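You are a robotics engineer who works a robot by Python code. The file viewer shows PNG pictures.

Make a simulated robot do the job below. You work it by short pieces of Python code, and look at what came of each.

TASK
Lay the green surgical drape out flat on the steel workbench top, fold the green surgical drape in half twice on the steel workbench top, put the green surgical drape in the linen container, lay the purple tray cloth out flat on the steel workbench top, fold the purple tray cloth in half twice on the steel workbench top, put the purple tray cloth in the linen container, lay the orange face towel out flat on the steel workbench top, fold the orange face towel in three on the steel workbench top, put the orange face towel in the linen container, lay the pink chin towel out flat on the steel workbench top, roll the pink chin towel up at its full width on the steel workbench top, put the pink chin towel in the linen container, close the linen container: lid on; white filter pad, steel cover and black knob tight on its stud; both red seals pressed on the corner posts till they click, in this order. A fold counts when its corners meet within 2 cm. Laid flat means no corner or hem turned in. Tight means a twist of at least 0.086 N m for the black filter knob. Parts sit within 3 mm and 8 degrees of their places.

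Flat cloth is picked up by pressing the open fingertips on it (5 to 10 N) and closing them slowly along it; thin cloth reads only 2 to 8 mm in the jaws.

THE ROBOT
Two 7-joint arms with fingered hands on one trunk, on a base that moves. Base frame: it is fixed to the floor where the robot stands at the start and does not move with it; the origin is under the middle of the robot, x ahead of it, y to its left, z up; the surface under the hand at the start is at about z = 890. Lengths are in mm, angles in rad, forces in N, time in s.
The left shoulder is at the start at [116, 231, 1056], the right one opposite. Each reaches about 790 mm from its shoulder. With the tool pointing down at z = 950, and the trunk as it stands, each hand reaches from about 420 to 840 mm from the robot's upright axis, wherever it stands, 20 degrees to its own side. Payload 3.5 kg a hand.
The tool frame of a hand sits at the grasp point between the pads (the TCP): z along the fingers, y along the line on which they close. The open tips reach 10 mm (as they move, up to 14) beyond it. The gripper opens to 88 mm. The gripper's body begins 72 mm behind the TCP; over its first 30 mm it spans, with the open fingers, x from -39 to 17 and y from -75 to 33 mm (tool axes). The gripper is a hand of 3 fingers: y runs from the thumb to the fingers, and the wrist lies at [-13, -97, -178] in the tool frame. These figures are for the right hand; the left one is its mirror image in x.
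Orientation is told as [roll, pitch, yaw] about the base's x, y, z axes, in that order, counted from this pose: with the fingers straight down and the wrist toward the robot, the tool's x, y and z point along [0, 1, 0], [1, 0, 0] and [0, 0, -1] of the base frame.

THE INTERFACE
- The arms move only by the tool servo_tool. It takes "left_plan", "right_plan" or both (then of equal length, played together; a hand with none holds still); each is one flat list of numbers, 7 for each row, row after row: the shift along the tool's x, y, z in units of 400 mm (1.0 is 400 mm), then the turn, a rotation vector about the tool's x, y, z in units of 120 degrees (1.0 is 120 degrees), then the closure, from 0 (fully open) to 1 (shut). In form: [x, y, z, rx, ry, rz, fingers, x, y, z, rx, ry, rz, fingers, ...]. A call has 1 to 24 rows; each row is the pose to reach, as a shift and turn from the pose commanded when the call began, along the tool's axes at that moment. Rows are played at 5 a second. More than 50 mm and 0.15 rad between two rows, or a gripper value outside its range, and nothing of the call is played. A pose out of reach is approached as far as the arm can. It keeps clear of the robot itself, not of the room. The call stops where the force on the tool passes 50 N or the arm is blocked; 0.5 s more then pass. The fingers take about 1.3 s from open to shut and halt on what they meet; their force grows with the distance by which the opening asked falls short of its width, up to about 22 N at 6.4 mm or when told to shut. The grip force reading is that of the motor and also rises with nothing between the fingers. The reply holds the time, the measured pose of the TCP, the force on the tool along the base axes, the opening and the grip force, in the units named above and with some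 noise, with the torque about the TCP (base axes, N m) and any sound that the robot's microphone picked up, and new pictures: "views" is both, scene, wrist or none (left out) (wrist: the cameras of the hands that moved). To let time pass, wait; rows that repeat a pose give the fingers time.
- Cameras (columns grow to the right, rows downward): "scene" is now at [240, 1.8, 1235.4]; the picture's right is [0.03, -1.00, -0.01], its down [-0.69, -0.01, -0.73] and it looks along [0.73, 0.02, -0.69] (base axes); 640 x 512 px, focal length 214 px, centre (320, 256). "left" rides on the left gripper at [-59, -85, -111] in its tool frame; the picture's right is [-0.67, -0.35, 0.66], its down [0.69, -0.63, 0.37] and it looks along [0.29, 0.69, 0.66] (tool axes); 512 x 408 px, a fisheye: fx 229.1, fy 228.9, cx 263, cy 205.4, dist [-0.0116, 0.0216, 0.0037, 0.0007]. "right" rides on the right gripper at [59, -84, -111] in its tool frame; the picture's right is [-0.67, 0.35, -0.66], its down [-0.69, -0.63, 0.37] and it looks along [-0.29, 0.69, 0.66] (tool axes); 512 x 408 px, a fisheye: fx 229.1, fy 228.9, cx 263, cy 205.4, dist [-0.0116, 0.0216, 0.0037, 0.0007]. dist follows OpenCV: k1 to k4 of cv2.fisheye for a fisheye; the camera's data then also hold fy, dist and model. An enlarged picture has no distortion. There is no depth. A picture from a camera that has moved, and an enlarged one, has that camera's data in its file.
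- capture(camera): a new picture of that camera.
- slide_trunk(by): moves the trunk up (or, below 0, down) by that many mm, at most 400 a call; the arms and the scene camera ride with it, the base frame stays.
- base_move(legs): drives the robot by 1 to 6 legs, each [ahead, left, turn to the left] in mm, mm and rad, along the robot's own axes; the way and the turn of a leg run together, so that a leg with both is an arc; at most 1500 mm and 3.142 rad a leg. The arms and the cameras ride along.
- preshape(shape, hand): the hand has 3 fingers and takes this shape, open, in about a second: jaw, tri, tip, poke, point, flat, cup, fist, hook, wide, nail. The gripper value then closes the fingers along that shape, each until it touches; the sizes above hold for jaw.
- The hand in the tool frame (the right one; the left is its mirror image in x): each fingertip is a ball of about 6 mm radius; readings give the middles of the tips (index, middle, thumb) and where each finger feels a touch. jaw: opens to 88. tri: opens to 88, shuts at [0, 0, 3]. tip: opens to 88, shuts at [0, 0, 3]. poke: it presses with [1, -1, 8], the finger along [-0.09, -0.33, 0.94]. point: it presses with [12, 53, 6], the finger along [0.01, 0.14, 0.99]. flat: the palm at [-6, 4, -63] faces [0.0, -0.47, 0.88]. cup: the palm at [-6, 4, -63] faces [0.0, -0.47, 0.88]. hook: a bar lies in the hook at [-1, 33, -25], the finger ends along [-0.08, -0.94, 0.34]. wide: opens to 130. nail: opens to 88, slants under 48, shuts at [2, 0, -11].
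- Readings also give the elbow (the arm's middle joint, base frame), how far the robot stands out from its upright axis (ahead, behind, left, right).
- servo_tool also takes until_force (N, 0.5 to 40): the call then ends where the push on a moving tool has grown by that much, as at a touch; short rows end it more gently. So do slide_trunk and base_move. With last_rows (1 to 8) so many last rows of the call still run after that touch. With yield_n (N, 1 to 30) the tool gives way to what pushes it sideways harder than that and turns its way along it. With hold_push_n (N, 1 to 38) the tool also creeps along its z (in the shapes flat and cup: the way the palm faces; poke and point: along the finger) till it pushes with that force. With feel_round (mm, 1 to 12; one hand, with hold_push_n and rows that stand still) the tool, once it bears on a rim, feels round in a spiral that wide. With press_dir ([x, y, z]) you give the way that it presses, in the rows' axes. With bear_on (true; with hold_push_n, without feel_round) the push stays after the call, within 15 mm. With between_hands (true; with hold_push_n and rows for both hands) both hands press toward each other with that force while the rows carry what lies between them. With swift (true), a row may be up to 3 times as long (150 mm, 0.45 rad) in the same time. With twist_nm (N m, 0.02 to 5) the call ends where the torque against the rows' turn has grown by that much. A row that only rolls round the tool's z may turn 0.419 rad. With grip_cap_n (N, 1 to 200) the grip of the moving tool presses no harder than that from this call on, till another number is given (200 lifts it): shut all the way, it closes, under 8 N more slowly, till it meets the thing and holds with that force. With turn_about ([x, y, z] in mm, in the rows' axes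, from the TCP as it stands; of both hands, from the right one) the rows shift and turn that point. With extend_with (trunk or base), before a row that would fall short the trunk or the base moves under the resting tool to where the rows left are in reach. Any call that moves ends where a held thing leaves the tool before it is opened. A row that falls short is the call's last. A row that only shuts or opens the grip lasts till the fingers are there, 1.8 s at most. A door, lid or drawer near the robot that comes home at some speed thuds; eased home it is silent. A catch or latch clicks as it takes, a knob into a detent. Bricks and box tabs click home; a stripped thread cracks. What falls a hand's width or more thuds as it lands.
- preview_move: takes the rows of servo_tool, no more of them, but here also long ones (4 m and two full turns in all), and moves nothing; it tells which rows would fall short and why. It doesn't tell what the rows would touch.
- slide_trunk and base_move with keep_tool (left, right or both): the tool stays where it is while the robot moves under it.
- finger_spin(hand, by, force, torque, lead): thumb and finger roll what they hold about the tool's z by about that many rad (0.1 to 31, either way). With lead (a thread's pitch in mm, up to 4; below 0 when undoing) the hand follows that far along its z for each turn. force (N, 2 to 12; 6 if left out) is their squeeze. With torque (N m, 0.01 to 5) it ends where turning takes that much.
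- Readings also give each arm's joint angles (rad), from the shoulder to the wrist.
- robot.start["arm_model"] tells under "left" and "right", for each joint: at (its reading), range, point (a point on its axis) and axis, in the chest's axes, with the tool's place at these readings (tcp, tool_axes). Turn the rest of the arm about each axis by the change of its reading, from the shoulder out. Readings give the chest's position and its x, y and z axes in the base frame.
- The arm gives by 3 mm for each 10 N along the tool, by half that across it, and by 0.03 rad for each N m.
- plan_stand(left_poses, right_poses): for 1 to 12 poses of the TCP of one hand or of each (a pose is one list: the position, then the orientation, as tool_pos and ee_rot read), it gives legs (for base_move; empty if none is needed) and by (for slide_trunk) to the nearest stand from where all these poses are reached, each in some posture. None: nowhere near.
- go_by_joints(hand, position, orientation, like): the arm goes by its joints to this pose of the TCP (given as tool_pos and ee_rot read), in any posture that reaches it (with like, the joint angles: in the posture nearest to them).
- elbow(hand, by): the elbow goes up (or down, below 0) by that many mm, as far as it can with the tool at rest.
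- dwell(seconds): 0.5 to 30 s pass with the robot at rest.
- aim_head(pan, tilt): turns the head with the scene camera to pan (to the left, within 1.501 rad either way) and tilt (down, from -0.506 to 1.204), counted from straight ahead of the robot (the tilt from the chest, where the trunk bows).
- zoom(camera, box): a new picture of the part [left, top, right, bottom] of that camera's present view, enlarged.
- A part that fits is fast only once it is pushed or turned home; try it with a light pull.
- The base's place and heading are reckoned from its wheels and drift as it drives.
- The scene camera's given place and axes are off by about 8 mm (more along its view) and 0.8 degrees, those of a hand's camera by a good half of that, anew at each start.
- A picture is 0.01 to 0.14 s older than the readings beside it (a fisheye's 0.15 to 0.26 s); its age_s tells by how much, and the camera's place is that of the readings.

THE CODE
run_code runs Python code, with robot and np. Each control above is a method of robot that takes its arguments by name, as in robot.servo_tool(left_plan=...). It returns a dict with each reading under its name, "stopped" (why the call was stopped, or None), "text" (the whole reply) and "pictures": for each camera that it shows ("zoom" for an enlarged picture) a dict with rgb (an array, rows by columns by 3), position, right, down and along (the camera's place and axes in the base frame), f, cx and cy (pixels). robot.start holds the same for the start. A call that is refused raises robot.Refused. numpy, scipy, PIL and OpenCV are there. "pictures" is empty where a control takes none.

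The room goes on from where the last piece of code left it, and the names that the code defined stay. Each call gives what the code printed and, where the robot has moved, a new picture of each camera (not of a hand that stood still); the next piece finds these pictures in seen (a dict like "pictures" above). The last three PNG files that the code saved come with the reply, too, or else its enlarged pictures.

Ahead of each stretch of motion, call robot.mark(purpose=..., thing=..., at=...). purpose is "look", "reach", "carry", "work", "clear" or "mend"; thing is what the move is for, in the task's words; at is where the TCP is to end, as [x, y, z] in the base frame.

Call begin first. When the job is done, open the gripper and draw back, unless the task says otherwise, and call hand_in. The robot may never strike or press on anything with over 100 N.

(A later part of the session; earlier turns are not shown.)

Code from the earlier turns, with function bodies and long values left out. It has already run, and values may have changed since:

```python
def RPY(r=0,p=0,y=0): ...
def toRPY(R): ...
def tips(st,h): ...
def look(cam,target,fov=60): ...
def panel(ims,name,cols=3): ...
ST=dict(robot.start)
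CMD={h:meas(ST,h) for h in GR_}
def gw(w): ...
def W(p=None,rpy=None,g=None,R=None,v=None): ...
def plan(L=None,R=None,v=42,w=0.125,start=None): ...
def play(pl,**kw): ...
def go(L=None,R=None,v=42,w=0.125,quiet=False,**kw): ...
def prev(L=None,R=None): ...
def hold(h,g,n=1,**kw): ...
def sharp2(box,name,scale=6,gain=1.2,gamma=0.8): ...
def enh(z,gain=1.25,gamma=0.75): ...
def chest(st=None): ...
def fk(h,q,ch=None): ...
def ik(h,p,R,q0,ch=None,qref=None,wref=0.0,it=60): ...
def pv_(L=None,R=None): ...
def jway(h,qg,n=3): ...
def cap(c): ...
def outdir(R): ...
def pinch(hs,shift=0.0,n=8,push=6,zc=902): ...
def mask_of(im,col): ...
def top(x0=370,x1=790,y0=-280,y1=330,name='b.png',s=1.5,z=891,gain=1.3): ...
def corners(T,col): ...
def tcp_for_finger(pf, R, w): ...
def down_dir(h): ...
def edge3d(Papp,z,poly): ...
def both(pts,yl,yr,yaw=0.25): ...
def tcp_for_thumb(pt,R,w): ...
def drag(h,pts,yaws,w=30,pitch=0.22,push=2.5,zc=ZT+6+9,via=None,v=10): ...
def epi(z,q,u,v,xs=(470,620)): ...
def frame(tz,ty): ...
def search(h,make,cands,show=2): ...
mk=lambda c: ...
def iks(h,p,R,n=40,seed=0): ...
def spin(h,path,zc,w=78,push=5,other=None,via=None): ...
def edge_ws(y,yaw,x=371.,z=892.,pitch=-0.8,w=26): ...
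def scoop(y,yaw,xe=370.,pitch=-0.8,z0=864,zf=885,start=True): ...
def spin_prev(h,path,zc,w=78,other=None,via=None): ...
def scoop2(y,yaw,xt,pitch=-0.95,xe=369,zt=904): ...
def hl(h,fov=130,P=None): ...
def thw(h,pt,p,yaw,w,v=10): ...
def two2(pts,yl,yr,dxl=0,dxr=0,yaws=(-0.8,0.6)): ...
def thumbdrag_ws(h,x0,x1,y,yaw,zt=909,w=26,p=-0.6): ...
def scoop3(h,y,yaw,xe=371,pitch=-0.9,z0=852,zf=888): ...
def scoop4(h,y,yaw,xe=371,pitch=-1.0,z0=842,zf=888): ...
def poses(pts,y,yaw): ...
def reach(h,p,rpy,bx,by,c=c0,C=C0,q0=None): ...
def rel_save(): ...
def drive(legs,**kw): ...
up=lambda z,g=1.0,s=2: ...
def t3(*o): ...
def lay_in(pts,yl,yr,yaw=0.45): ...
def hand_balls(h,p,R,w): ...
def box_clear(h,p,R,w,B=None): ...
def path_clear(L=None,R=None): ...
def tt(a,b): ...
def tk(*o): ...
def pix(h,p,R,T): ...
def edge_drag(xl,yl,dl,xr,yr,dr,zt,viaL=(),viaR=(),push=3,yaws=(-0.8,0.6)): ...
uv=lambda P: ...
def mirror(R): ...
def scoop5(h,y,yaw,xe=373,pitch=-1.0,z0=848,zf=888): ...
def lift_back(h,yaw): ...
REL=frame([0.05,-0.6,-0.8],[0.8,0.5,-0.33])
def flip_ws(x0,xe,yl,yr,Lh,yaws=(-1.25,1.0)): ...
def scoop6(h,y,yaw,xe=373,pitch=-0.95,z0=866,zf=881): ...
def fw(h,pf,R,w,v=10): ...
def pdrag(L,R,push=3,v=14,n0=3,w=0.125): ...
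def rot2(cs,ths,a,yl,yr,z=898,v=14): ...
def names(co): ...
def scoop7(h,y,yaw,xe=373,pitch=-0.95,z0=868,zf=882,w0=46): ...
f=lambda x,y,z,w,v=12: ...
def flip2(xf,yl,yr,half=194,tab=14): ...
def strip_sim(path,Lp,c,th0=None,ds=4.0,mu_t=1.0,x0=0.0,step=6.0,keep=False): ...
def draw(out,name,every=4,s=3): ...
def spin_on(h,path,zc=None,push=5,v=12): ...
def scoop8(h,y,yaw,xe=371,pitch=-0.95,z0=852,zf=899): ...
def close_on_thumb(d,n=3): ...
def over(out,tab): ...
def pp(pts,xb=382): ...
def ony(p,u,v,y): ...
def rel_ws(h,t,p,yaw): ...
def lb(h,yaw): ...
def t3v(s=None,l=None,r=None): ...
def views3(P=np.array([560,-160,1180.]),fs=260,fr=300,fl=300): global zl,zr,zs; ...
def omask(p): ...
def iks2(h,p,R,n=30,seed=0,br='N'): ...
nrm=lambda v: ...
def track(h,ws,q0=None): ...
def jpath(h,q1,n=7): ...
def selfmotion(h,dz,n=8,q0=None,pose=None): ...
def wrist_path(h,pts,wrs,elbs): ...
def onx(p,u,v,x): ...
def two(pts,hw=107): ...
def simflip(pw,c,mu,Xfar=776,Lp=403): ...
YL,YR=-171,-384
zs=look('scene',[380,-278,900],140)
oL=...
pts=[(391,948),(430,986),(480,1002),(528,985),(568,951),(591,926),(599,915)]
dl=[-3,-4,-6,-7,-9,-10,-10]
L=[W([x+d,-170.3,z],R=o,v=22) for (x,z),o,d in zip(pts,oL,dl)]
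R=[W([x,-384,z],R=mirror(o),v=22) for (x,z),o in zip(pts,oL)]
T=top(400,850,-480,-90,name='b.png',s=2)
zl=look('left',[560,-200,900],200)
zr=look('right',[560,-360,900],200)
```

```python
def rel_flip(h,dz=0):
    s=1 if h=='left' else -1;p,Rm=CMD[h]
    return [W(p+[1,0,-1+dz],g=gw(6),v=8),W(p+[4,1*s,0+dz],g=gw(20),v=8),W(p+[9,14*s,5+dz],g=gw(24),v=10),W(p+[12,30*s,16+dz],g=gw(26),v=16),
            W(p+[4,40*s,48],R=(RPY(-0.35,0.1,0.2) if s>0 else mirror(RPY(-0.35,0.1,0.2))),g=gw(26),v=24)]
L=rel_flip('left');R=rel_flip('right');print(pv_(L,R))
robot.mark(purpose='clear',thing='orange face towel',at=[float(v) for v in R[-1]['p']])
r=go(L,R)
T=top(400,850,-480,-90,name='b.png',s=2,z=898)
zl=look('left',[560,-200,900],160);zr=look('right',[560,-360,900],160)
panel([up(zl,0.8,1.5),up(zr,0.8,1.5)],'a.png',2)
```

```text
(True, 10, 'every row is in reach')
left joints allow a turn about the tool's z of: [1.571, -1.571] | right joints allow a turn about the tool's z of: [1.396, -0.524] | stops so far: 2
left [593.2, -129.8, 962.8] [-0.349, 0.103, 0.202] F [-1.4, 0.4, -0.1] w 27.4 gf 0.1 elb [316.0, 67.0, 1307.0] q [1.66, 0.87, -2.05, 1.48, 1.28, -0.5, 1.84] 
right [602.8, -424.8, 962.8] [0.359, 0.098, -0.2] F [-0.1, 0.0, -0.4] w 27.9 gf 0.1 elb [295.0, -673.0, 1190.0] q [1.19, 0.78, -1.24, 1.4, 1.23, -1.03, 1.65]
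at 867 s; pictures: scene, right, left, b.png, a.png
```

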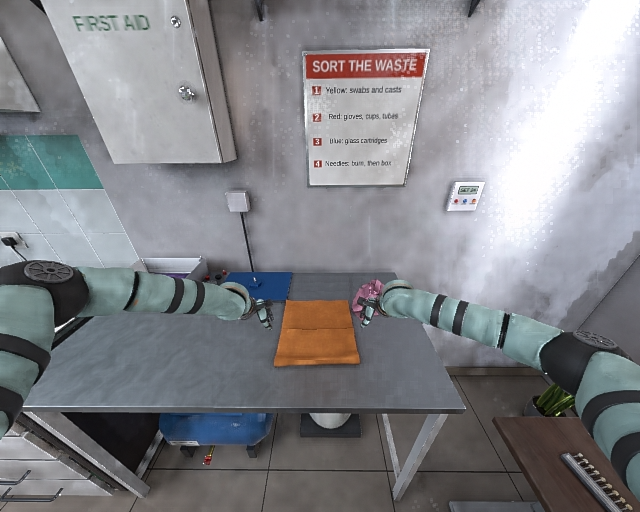

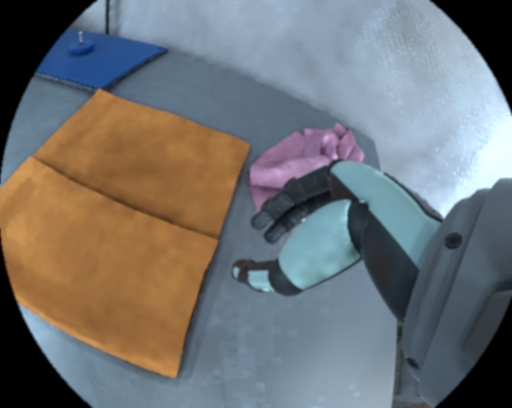

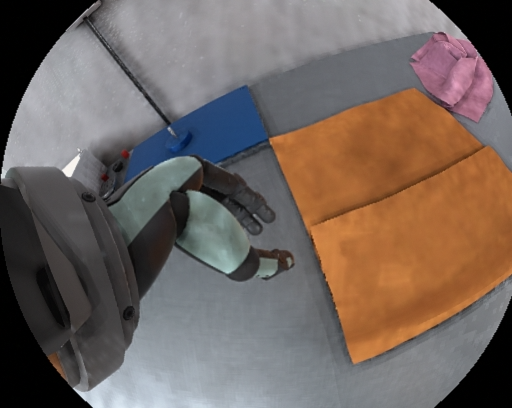

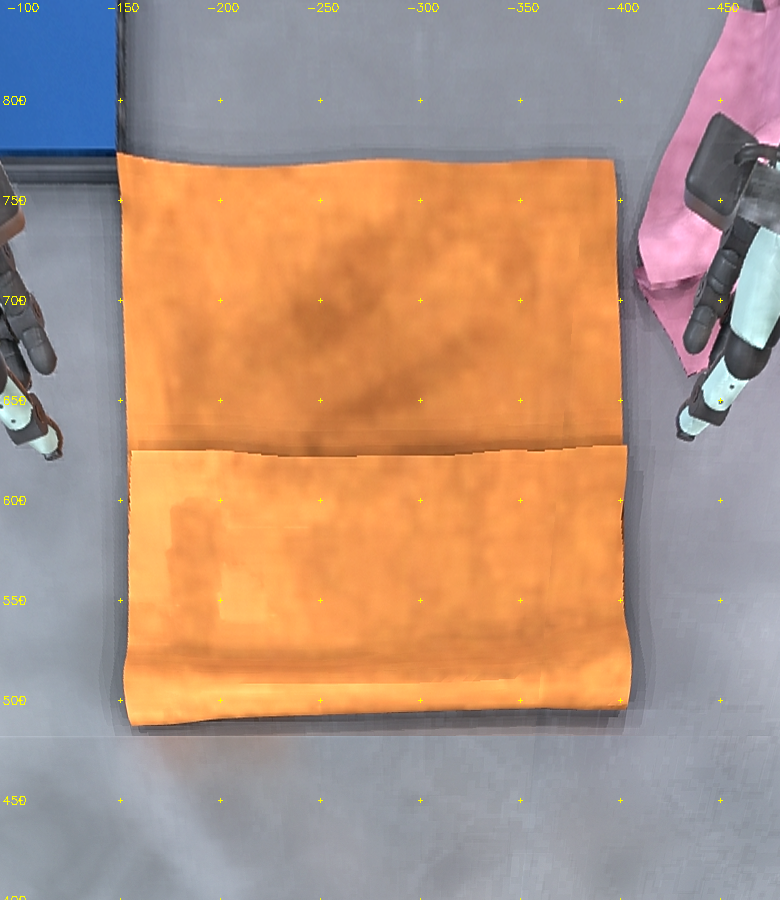

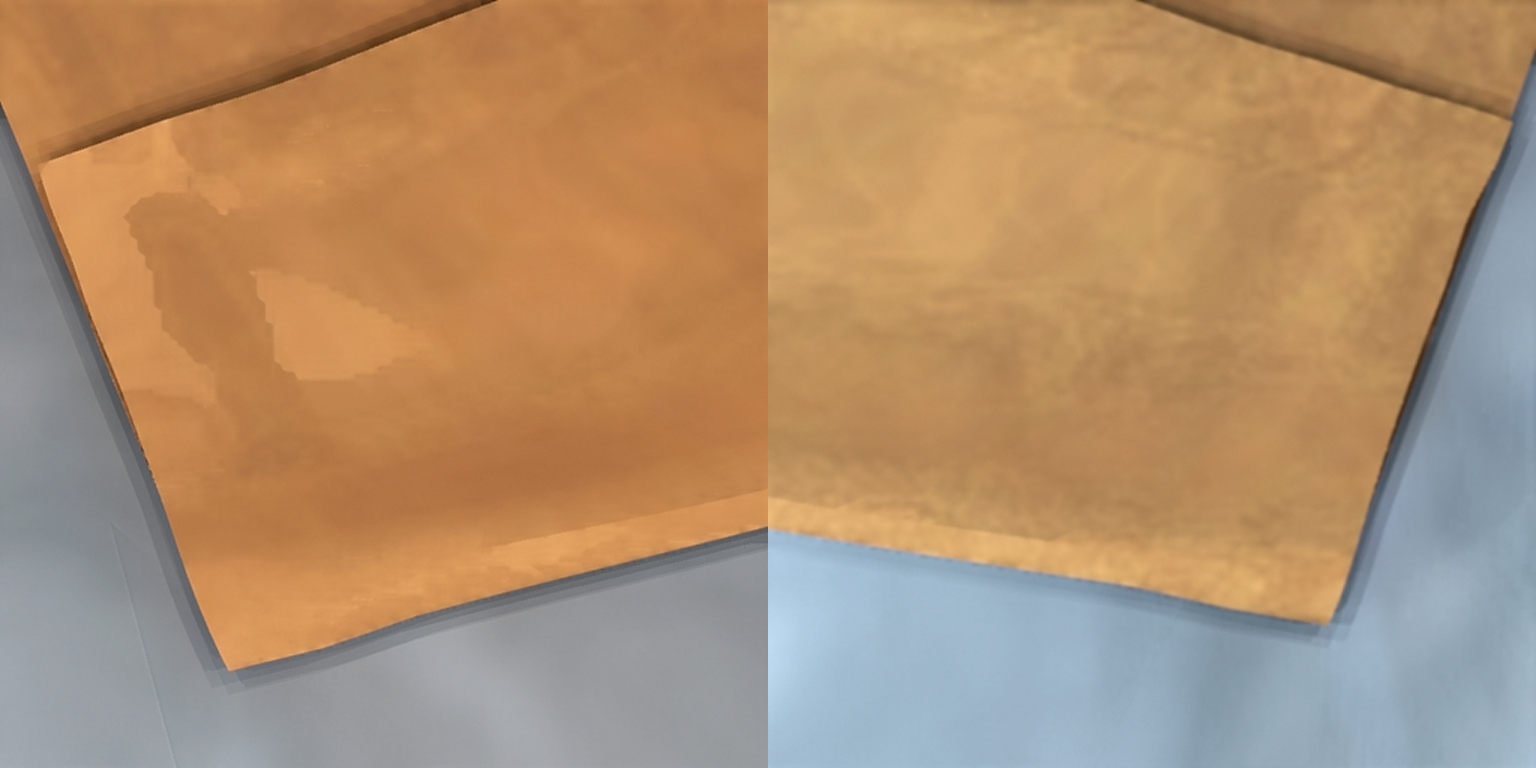

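```python
vl=[W([575,-150,965],[0,-0.3,-0.35],g=gw(26))];vr=[W([582,-405,965],[0,-0.3,0.35],g=gw(26))]
al=vl+[thw('left',[560,-180,920],-0.6,-0.6,26,24),thw('left',[560,-180,904],-0.6,-0.6,26,10),thw('left',[430,-180,904],-0.6,-0.6,26,10)]
ar=vr+[thw('right',[566,-378,920],-0.6,0.6,26,24),thw('right',[566,-378,904],-0.6,0.6,26,10),thw('right',[430,-378,904],-0.6,0.6,26,10)]
print(pv_(al,ar))
for h,x in(('left',al),('right',ar)):
    t=track(h,x)
    for a in t[::3]+[t[-1]]: print(h,a)
```

```text
(True, 26, 'every row is in reach')
left ([1.44, 0.93, -1.69, 1.49, 1.24, -0.71, 1.72], np.float64(0.0), [302.0, 96.0, 1260.0])
left ([1.11, 0.94, -1.26, 1.63, 0.91, -0.89, 1.47], np.float64(0.0), [274.0, 122.0, 1191.0])
left ([0.93, 0.91, -1.1, 1.7, 0.62, -0.78, 1.21], np.float64(0.0), [253.0, 128.0, 1150.0])
left ([0.69, 0.77, -0.94, 1.56, 0.2, -0.31, 0.99], np.float64(0.0), [221.0, 111.0, 1081.0])
left ([0.66, 0.74, -0.91, 1.54, 0.2, -0.29, 0.94], np.float64(0.0), [215.0, 107.0, 1071.0])
left ([0.61, 0.74, -0.88, 1.61, 0.21, -0.33, 0.91], np.float64(0.0), [202.0, 112.0, 1063.0])
left ([0.51, 0.76, -0.83, 1.73, 0.2, -0.39, 0.9], np.float64(0.0), [178.0, 121.0, 1052.0])
left ([0.38, 0.77, -0.77, 1.88, 0.17, -0.46, 0.89], np.float64(0.0), [144.0, 130.0, 1038.0])
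left ([0.25, 0.77, -0.73, 2.01, 0.13, -0.52, 0.87], np.float64(0.0), [107.0, 136.0, 1027.0])
left ([0.25, 0.77, -0.73, 2.01, 0.13, -0.52, 0.87], np.float64(0.0), [107.0, 136.0, 1027.0])
right ([1.15, 0.76, -1.17, 1.4, 1.19, -1.06, 1.58], np.float64(0.0), [295.0, -670.0, 1178.0])
right ([1.02, 0.76, -1.06, 1.55, 0.91, -1.04, 1.38], np.float64(0.0), [277.0, -682.0, 1148.0])
right ([0.92, 0.75, -1.01, 1.63, 0.66, -0.89, 1.13], np.float64(0.0), [261.0, -688.0, 1124.0])
right ([0.73, 0.65, -0.93, 1.51, 0.25, -0.37, 0.92], np.float64(0.0), [229.0, -675.0, 1070.0])
right ([0.7, 0.62, -0.91, 1.48, 0.24, -0.34, 0.88], np.float64(0.0), [223.0, -670.0, 1060.0])
right ([0.65, 0.63, -0.88, 1.54, 0.24, -0.37, 0.86], np.float64(0.0), [212.0, -674.0, 1053.0])
right ([0.57, 0.64, -0.84, 1.65, 0.22, -0.43, 0.85], np.float64(0.0), [191.0, -682.0, 1041.0])
right ([0.45, 0.65, -0.8, 1.8, 0.19, -0.51, 0.85], np.float64(0.0), [161.0, -691.0, 1026.0])
right ([0.31, 0.66, -0.76, 1.96, 0.14, -0.58, 0.85], np.float64(0.0), [120.0, -699.0, 1012.0])
right ([0.28, 0.66, -0.76, 1.99, 0.14, -0.59, 0.84], np.float64(0.0), [113.0, -700.0, 1009.0])
at 867 s; pictures: scene
```

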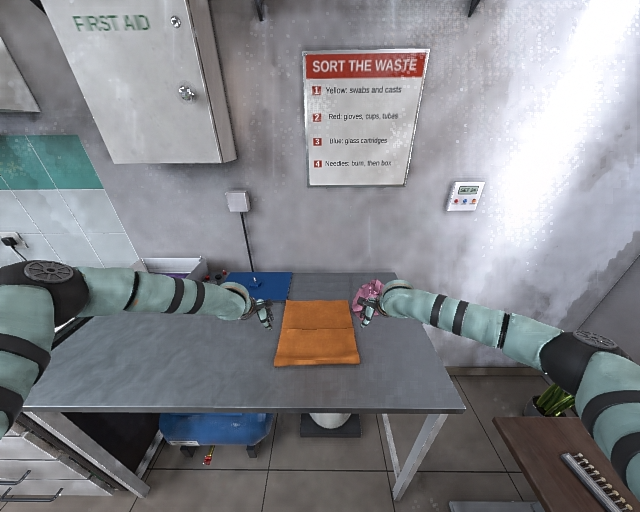

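```python
robot.mark(purpose='work',thing='orange face towel',at=[442,-370,918])
ok=edge_drag(560,-180,131,566,-378,139,904,viaL=vl,viaR=vr,yaws=(-0.6,0.6))
print(tips(ST,'left')[2],tips(ST,'right')[2])
T=top(330,720,-480,-90,name='b.png',s=2,z=896);corners(T,'orange')
a=look('scene',[356,-157,890],40);b=look('left',[356,-157,890],70);c=look('scene',[358,-400,890],40);d=look('right',[358,-400,890],70)
panel([up(a,1,1),up(b,0.8,1),up(c,1,1),up(d,0.8,1)],'a.png',2)
```

```text
left joints allow a turn about the tool's z of: [4.712, -2.094] | right joints allow a turn about the tool's z of: [1.396, -3.84] | stops so far: 2
left [440.8, -187.2, 916.5] [0.001, -0.6, -0.603] F [-0.2, 1.1, 4.2] w 27.2 gf 0.0 elb [200.0, 163.0, 1133.0] q [0.75, 1.04, -1.39, 2.04, -0.44, -0.73, 1.97] 
right [437.0, -369.1, 915.7] [0.001, -0.603, 0.597] F [1.0, -0.5, 3.9] w 26.6 gf 0.0 elb [151.0, -730.0, 1046.0] q [0.45, 0.8, -1.0, 2.01, -0.15, -0.65, 1.34] 
[ 428.6 -178.8  902.7] [ 424.7 -376.7  902.7]
{'NL': [360.0, -156.0], 'NR': [357.0, -400.0], 'FL': [643.0, -155.0], 'FR': [635.0, -402.0]} area 63864
at 874 s; pictures: scene, right, left, b.png, a.png
```

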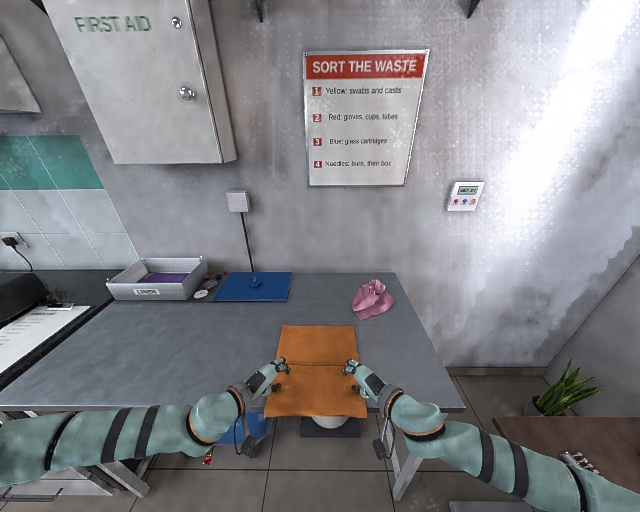

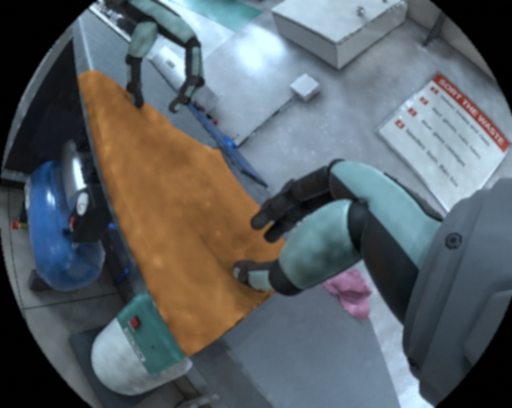

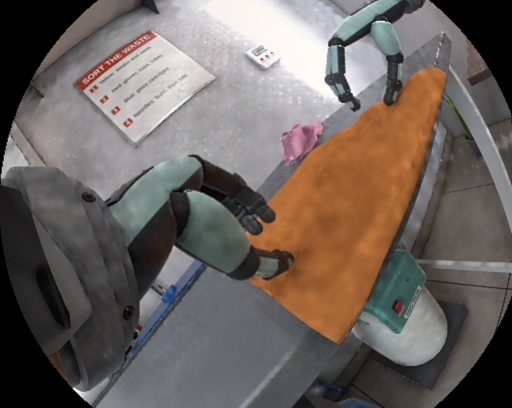

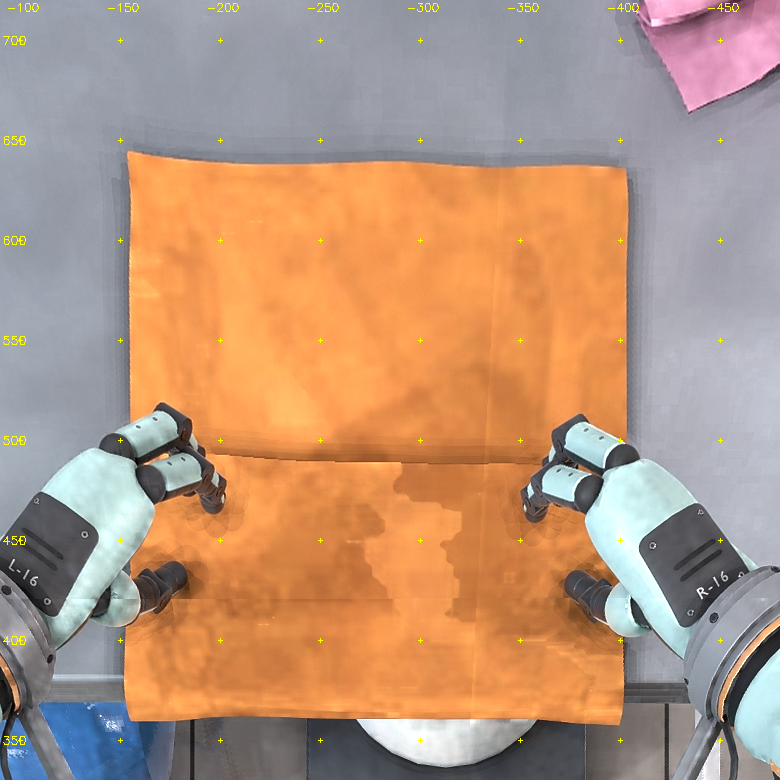

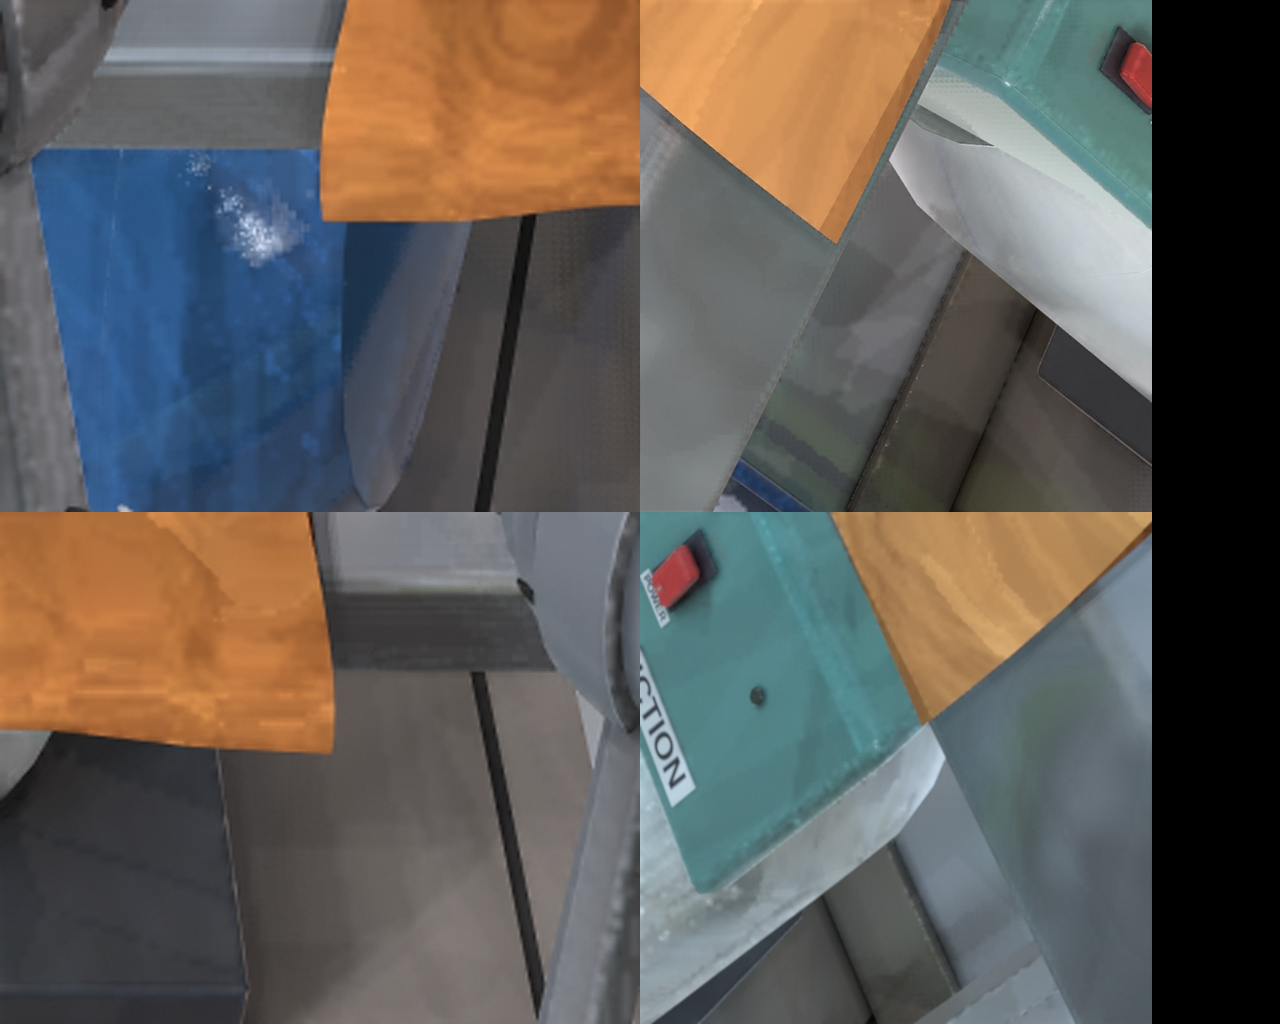

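```python
YL,YR=-172,-384
L=lb('left',-0.55)+scoop8('left',YL,-0.55,xe=373,zf=897,z0=856)
R=lb('right',0.55)+scoop8('right',YR,0.55,xe=372,zf=897,z0=856)
L[1]=thw('left',[356,-170,930],-0.8,-0.55,44,28);R[1]=thw('right',[356,-386,930],-0.8,0.55,44,28)
L[0]=thw('left',tips(ST,'left')[2]+[-5,1,24],-0.65,-0.55,30,16);R[0]=thw('right',tips(ST,'right')[2]+[-5,-1,24],-0.65,0.55,30,16)
L[5]=thw('left',[373,YL,878],-0.95,-0.55,42,12);R[5]=thw('right',[372,YR,878],-0.95,0.55,42,12)
L[6]=thw('left',[374,YL,896],-0.95,-0.55,34,12);R[6]=thw('right',[373,YR,896],-0.95,0.55,34,12)
L[4]=thw('left',[373,YL,856],-0.95,-0.55,66,12);R[4]=thw('right',[372,YR,856],-0.95,0.55,66,12)
print(pv_(L,R))
pl=plan(L,R)
for p,Rm,g in pl['right']:
    w=88*(1-g);print((p+Rm@[0,-w/2-6.5,2.3]).round(),(p+Rm@[5,w/2+6,3]).round(),round(w))
```

```text
(True, 15, 'every row is in reach')
[ 424. -377.  909.] [ 449. -355.  931.] 27
[ 421. -378.  924.] [ 447. -355.  948.] 29
[ 411. -379.  929.] [ 439. -356.  957.] 33
[ 381. -382.  931.] [ 411. -358.  965.] 39
[ 354. -386.  930.] [ 386. -361.  970.] 44
[ 336. -391.  906.] [ 365. -367.  947.] 43
[ 335. -391.  880.] [ 365. -367.  926.] 47
[ 339. -390.  859.] [ 370. -365.  912.] 54
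[ 348. -388.  857.] [ 381. -362.  914.] 58
[ 362. -386.  856.] [ 397. -359.  916.] 61
[ 372. -384.  856.] [ 408. -356.  919.] 65
[ 372. -384.  863.] [ 405. -358.  919.] 56
[ 372. -384.  877.] [ 397. -363.  922.] 43
[ 372. -384.  890.] [ 395. -365.  929.] 37
[ 373. -384.  896.] [ 394. -365.  933.] 34
at 874 s; pictures: scene
```

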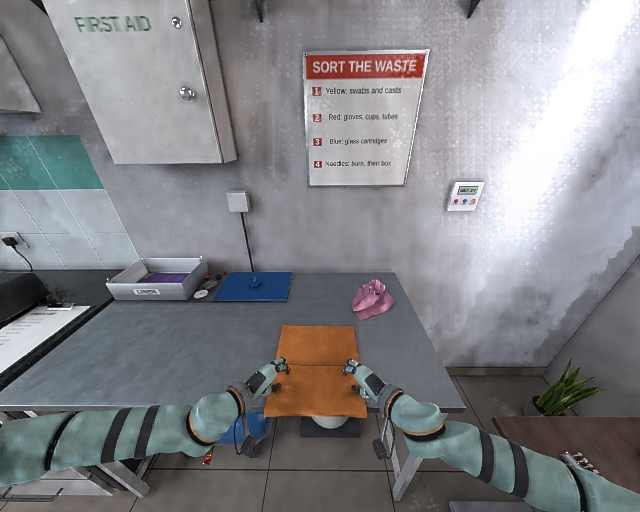

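```python
for X,h,y,a in((L,'left',YL,-0.55),(R,'right',YR,0.55)):
    s=1 if h=='left' else -1
    X[2]=thw(h,[335,y+7*s,896],-0.85,a,54,30);X[3]=thw(h,[340,y+6*s,860],-0.95,a,66,20);X[4]=thw(h,[373 if s>0 else 372,y,858],-0.95,a,66,12)
robot.mark(purpose='reach',thing='orange face towel',at=[float(v) for v in R[-1]['p']])
r=go(L,R)
print(tips(ST,'left'),tips(ST,'right'))
zl=hl('left',110);zr=hl('right',110);zs=look('scene',[380,-278,900],140)
panel([up(zl,0.8,1.2),up(zr,0.8,1.2),up(zs,0.9,1.2)],'a.png',2)
```

```text
left joints allow a turn about the tool's z of: [4.014, -2.269] | right joints allow a turn about the tool's z of: [1.047, -3.84] | stops so far: 2
left [384.0, -177.2, 916.0] [-0.004, -0.951, -0.543] F [-0.1, -0.1, -0.2] w 35.5 gf 13.1 elb [131.0, 174.0, 1082.0] q [0.41, 1.0, -1.33, 2.02, -1.17, -0.98, 2.45] 
right [382.8, -377.9, 917.3] [-0.005, -0.95, 0.549] F [0.1, 0.5, -0.1] w 34.1 gf 0.0 elb [-12.0, -665.0, 978.0] q [-0.12, 0.5, -0.62, 1.99, -1.57, -0.16, 1.94] 
[[ 395.  -189.8  931.4]
 [ 402.1 -177.9  933.9]
 [ 373.8 -171.5  893.6]] [[ 394.3 -365.1  933.1]
 [ 401.1 -377.6  934.3]
 [ 371.5 -384.8  896.8]]
at 879 s; pictures: scene, right, left, a.png
```

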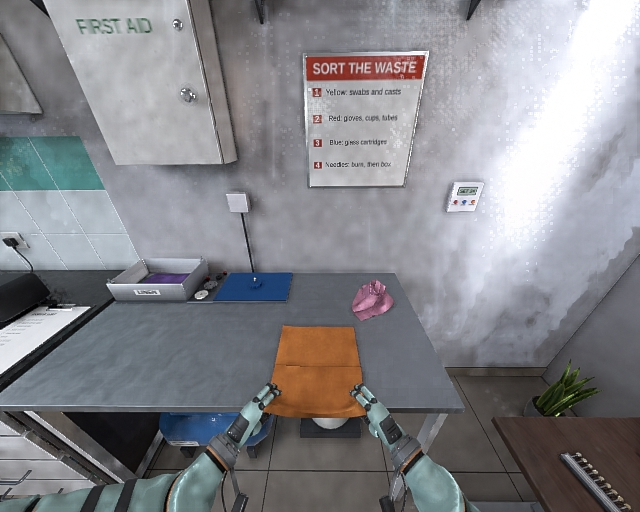

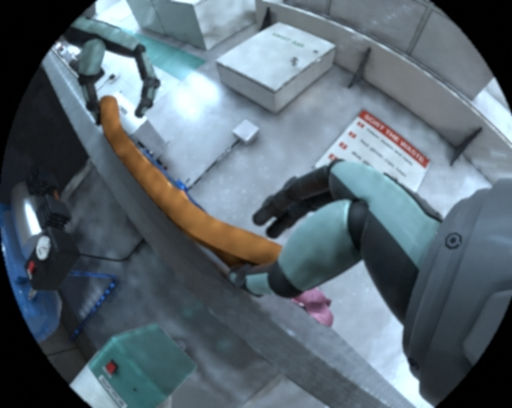

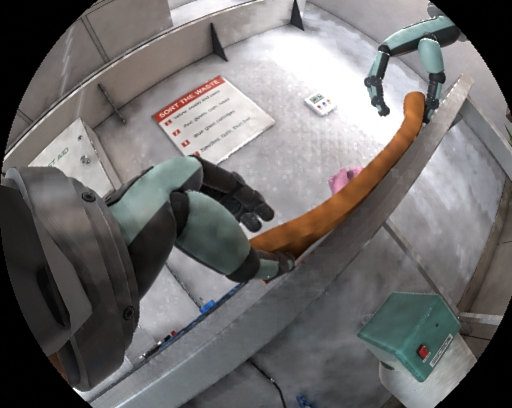

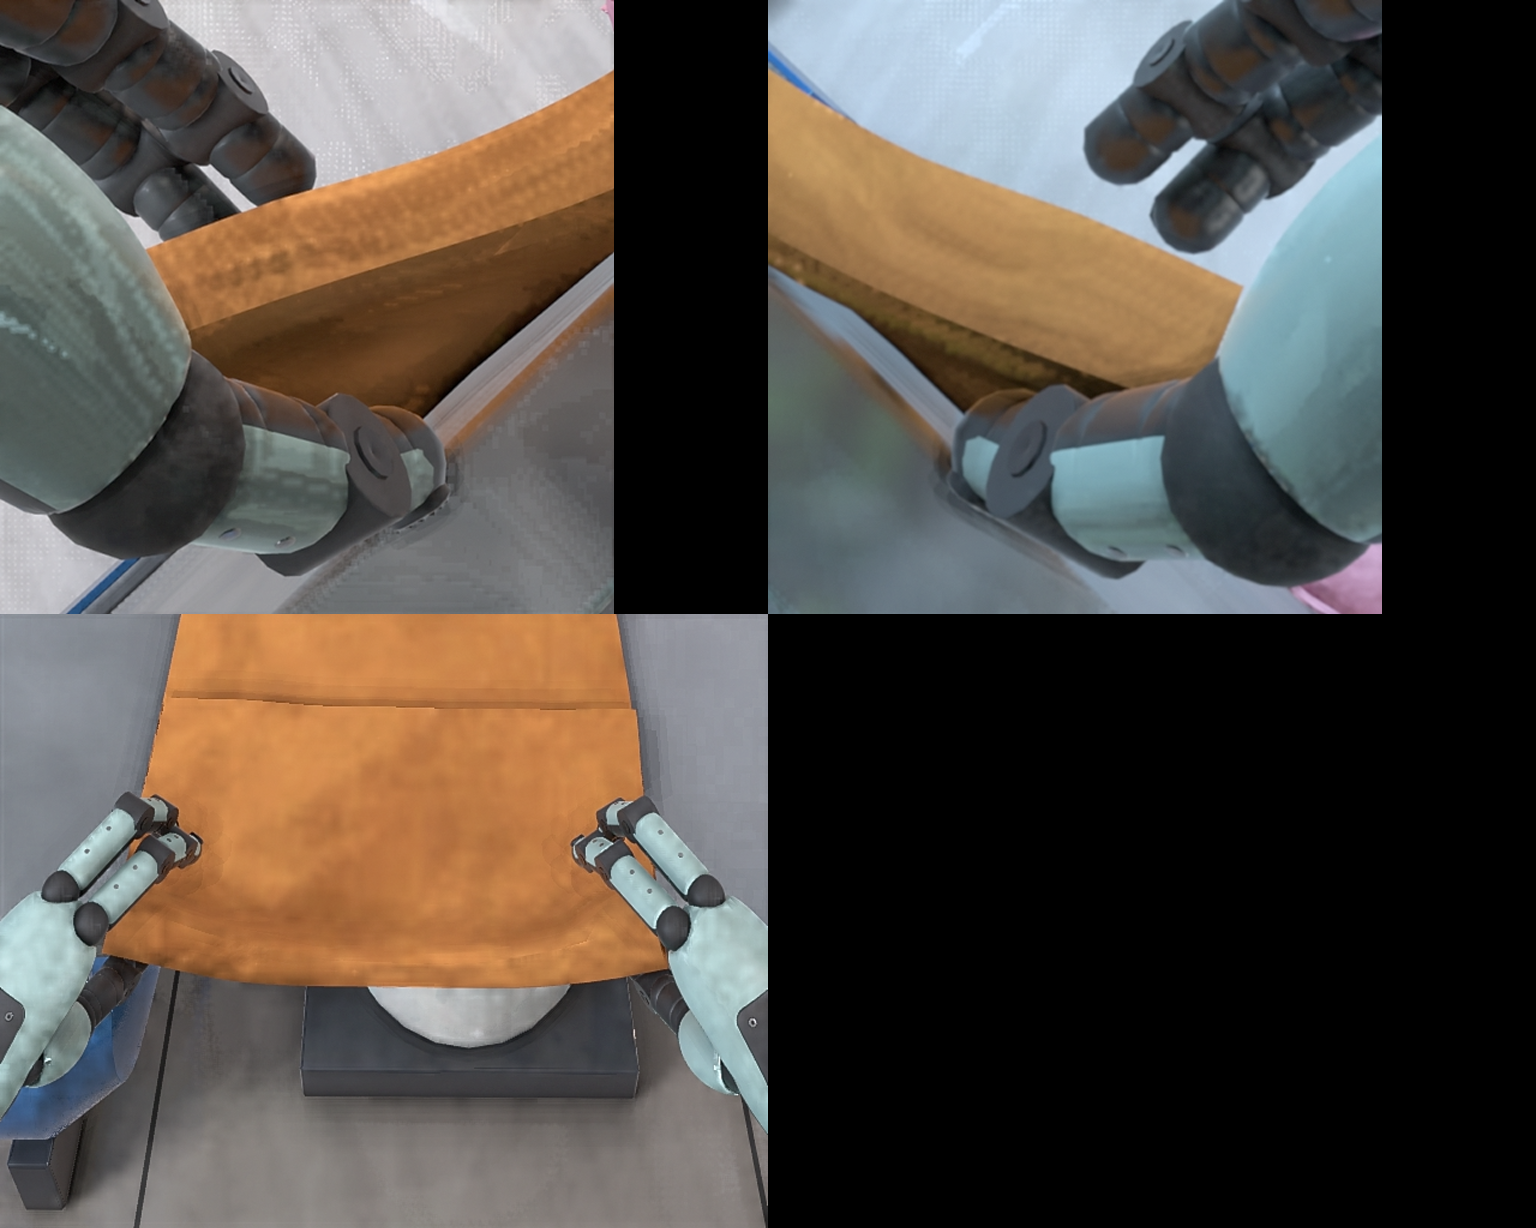

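```python
r=close_on_thumb({'left':([374,YL,897],-0.95,-0.55),'right':([374,YR,897],-0.95,0.55)},n=4)
zl=hl('left',110);zr=hl('right',110);zs=look('scene',[380,-278,900],140)
panel([up(zl,0.8,1.2),up(zr,0.8,1.2),up(zs,0.9,1.2)],'a.png',2)
print(tips(ST,'left'),tips(ST,'right'))
T=top(330,720,-480,-90,name='b.png',s=2,z=896);corners(T,'orange')
```

```text
left joints allow a turn about the tool's z of: [3.84, -2.269] | right joints allow a turn about the tool's z of: [1.047, -3.84] | stops so far: 2
left [375.6, -171.7, 904.5] [-0.004, -0.953, -0.545] F [0.8, -0.7, 2.1] w 0.0 gf 13.2 elb [119.0, 175.0, 1079.0] q [0.38, 1.0, -1.34, 2.0, -1.22, -1.0, 2.49] 
right [374.4, -381.1, 906.4] [-0.005, -0.95, 0.549] F [0.2, 1.2, 2.4] w 0.2 gf 13.3 elb [-4.0, -685.0, 989.0] q [-0.09, 0.57, -0.7, 1.96, -1.7, -0.27, 2.17] 
[[ 377.6 -176.5  904.6]
 [ 385.3 -165.7  905.1]
 [ 372.7 -170.1  891.8]] [[ 379.4 -377.   907.7]
 [ 383.5 -385.8  906.5]
 [ 372.7 -385.3  895.3]]
{'NL': [362.0, -165.0], 'NR': [362.0, -394.0], 'FL': [636.0, -156.0], 'FR': [627.0, -403.0]} area 66830
at 881 s; pictures: scene, right, left, a.png, b.png
```

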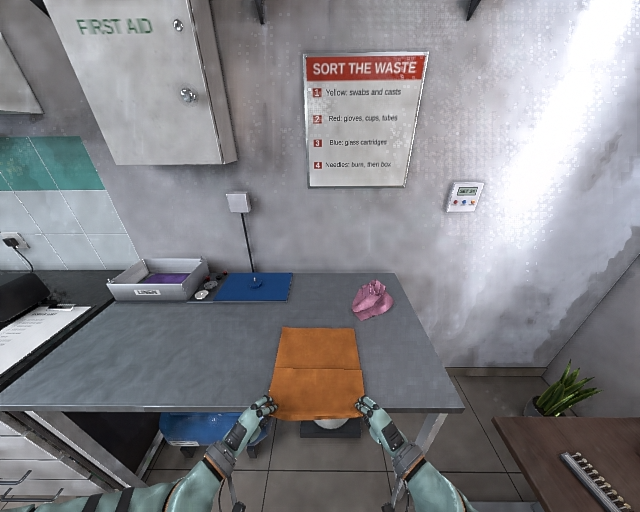

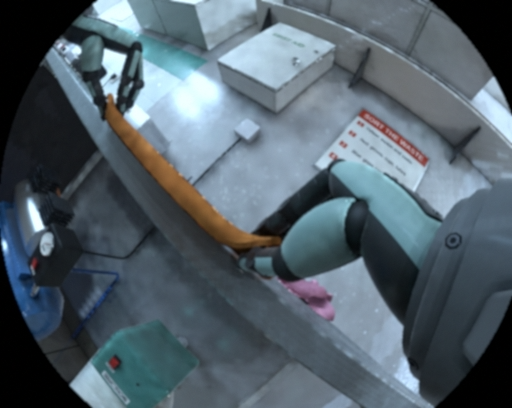

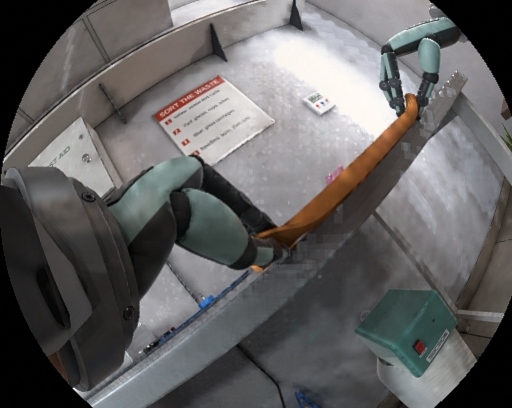

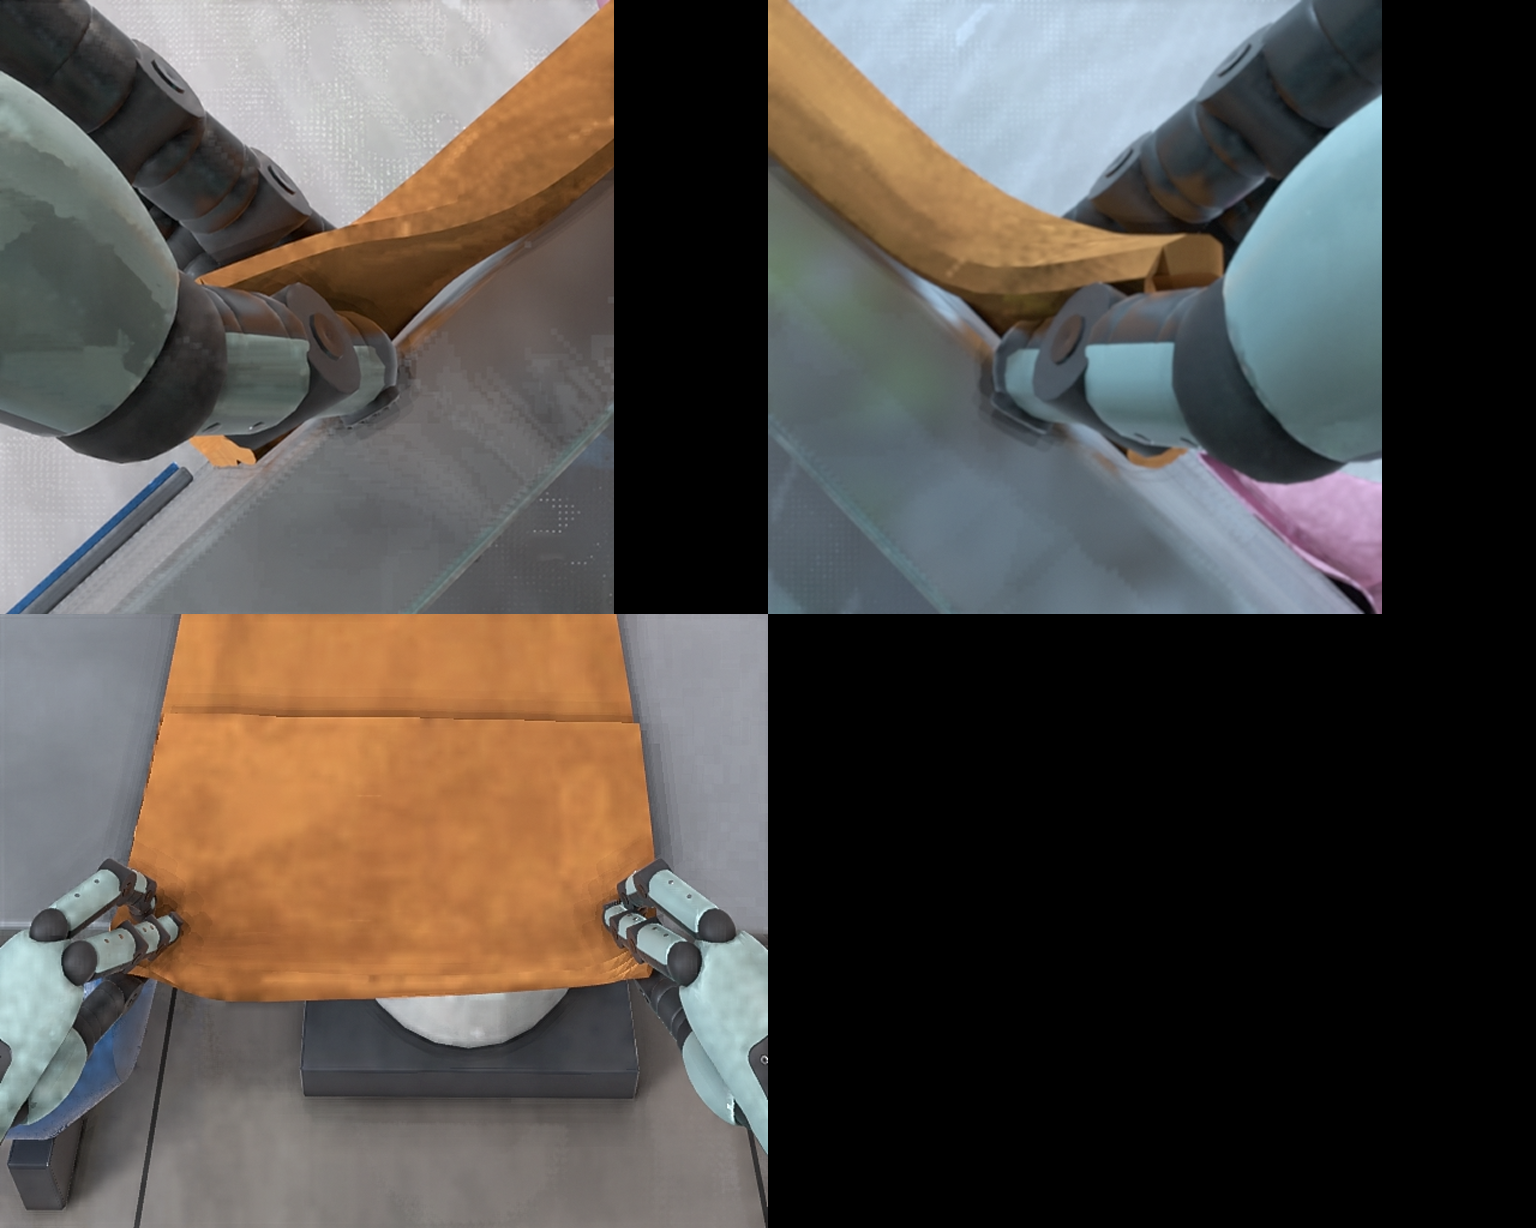

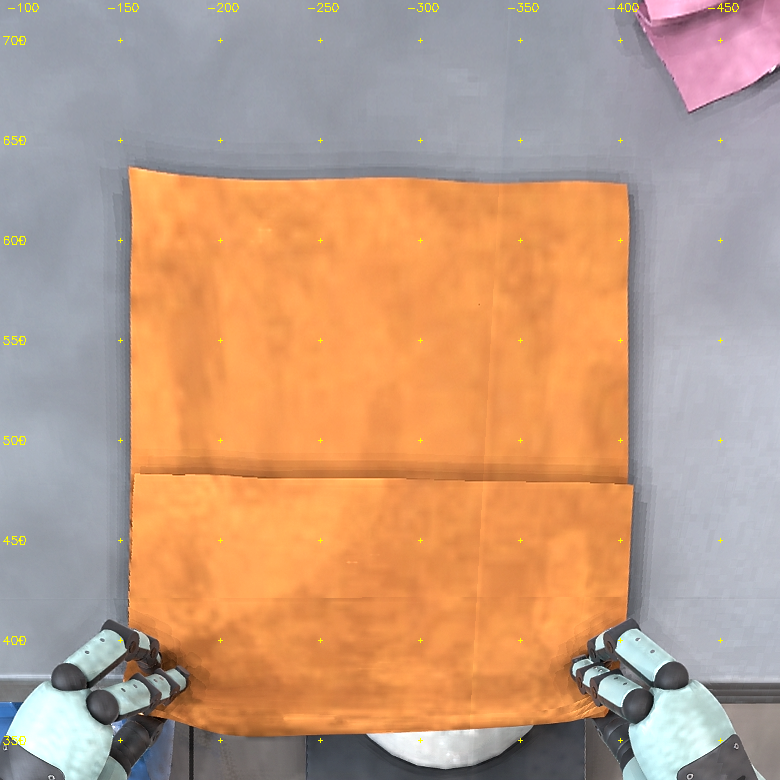

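```python
pts=[(392,948),(430,988),(481,1006),(527,989),(566,955),(589,929),(597,917)]
L=[W([x,-171.5,z],R=o,v=22) for (x,z),o in zip(pts,oL)];R=[W([x,-y,z],R=mirror(o),v=22) for (x,z),o,y in zip(pts,oL,[382,383,384,384.5,385,385,385])]
print(pv_(L,R))
for h,x in(('left',L),('right',R)):
    t=track(h,x)
    for a in t[::2]+[t[-1]]: print(h,a)
```

```text
(True, 21, 'every row is in reach')
left ([0.27, 0.99, -1.15, 2.03, -1.22, -0.77, 2.34], np.float64(0.0), [96.0, 176.0, 1069.0])
left ([0.4, 1.11, -1.05, 2.2, -0.51, -0.56, 1.75], np.float64(0.0), [124.0, 195.0, 1113.0])
left ([0.81, 1.23, -1.22, 2.2, 0.2, -0.53, 1.4], np.float64(0.0), [185.0, 195.0, 1187.0])
left ([1.18, 1.2, -1.41, 2.04, 0.93, -0.52, 0.98], np.float64(0.0), [234.0, 170.0, 1243.0])
left ([1.21, 1.08, -1.33, 1.82, 1.41, -0.72, 0.75], np.float64(0.0), [259.0, 144.0, 1236.0])
left ([1.17, 0.96, -1.22, 1.62, 1.56, -0.91, 0.84], np.float64(0.0), [275.0, 120.0, 1211.0])
left ([1.1, 0.87, -1.13, 1.51, 1.52, -1.0, 1.04], np.float64(0.0), [279.0, 106.0, 1185.0])
left ([1.06, 0.8, -1.06, 1.4, 1.48, -1.07, 1.24], np.float64(0.0), [281.0, 91.0, 1165.0])
left ([0.99, 0.74, -0.98, 1.37, 1.35, -1.09, 1.49], np.float64(0.0), [277.0, 83.0, 1144.0])
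left ([0.92, 0.68, -0.89, 1.34, 1.21, -1.14, 1.74], np.float64(0.0), [271.0, 72.0, 1119.0])
left ([0.85, 0.58, -0.76, 1.3, 1.08, -1.24, 1.9], np.float64(0.0), [264.0, 53.0, 1093.0])
left ([0.85, 0.58, -0.76, 1.3, 1.08, -1.24, 1.9], np.float64(0.0), [264.0, 53.0, 1093.0])
right ([-0.04, 0.62, -0.72, 2.0, -1.28, -0.27, 1.82], np.float64(0.0), [12.0, -697.0, 993.0])
right ([0.37, 0.93, -0.98, 2.18, -0.28, -0.6, 1.42], np.float64(0.0), [120.0, -758.0, 1069.0])
right ([0.75, 1.05, -1.1, 2.18, 0.38, -0.68, 1.22], np.float64(0.0), [193.0, -764.0, 1144.0])
right ([1.05, 1.04, -1.21, 2.01, 0.99, -0.72, 0.95], np.float64(0.0), [242.0, -743.0, 1198.0])
right ([1.14, 0.94, -1.19, 1.78, 1.35, -0.88, 0.83], np.float64(0.0), [269.0, -715.0, 1203.0])
right ([1.14, 0.82, -1.14, 1.58, 1.49, -1.02, 0.92], np.float64(0.0), [283.0, -688.0, 1188.0])
right ([1.1, 0.75, -1.07, 1.46, 1.45, -1.08, 1.11], np.float64(0.0), [286.0, -673.0, 1169.0])
right ([1.06, 0.67, -1.02, 1.36, 1.42, -1.14, 1.3], np.float64(0.0), [287.0, -657.0, 1152.0])
right ([1.01, 0.62, -0.95, 1.32, 1.29, -1.15, 1.54], np.float64(0.0), [283.0, -648.0, 1133.0])
right ([0.94, 0.55, -0.86, 1.29, 1.15, -1.19, 1.78], np.float64(0.0), [275.0, -636.0, 1109.0])
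right ([0.88, 0.46, -0.74, 1.25, 1.01, -1.28, 1.93], np.float64(0.0), [267.0, -615.0, 1086.0])
right ([0.88, 0.46, -0.74, 1.25, 1.01, -1.28, 1.93], np.float64(0.0), [267.0, -615.0, 1086.0])
at 881 s; pictures: scene
```

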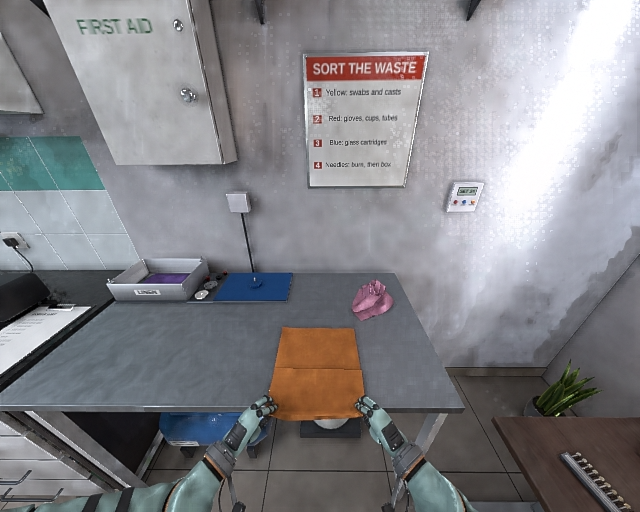

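```python
robot.mark(purpose='work',thing='orange face towel',at=[597,-385,917])
r=go(L[:4],R[:4])
zl=look('left',[510,-200,930],180);zr=look('right',[510,-360,930],180)
panel([up(zl,0.7,1.6),up(zr,0.7,1.6)],'a.png',2)
T=top(400,720,-480,-90,name='b.png',s=2,z=894)
```

```text
left joints allow a turn about the tool's z of: [1.745, -2.269] | right joints allow a turn about the tool's z of: [2.094, 0.0] | stops so far: 2
left [528.1, -172.3, 990.2] [-0.252, 0.046, -0.453] F [-0.6, -4.7, -0.4] w 0.0 gf 12.8 elb [311.0, 16.0, 1386.0] q [2.0, 0.75, -2.49, 1.66, 0.88, 0.08, 1.69] 
right [526.0, -386.6, 991.8] [0.254, 0.049, 0.45] F [0.9, 4.1, -0.4] w 0.2 gf 13.0 elb [302.0, -682.0, 1276.0] q [1.52, 0.91, -1.67, 1.64, 1.55, -0.63, 0.97]
at 884 s; pictures: scene, right, left, a.png, b.png
```

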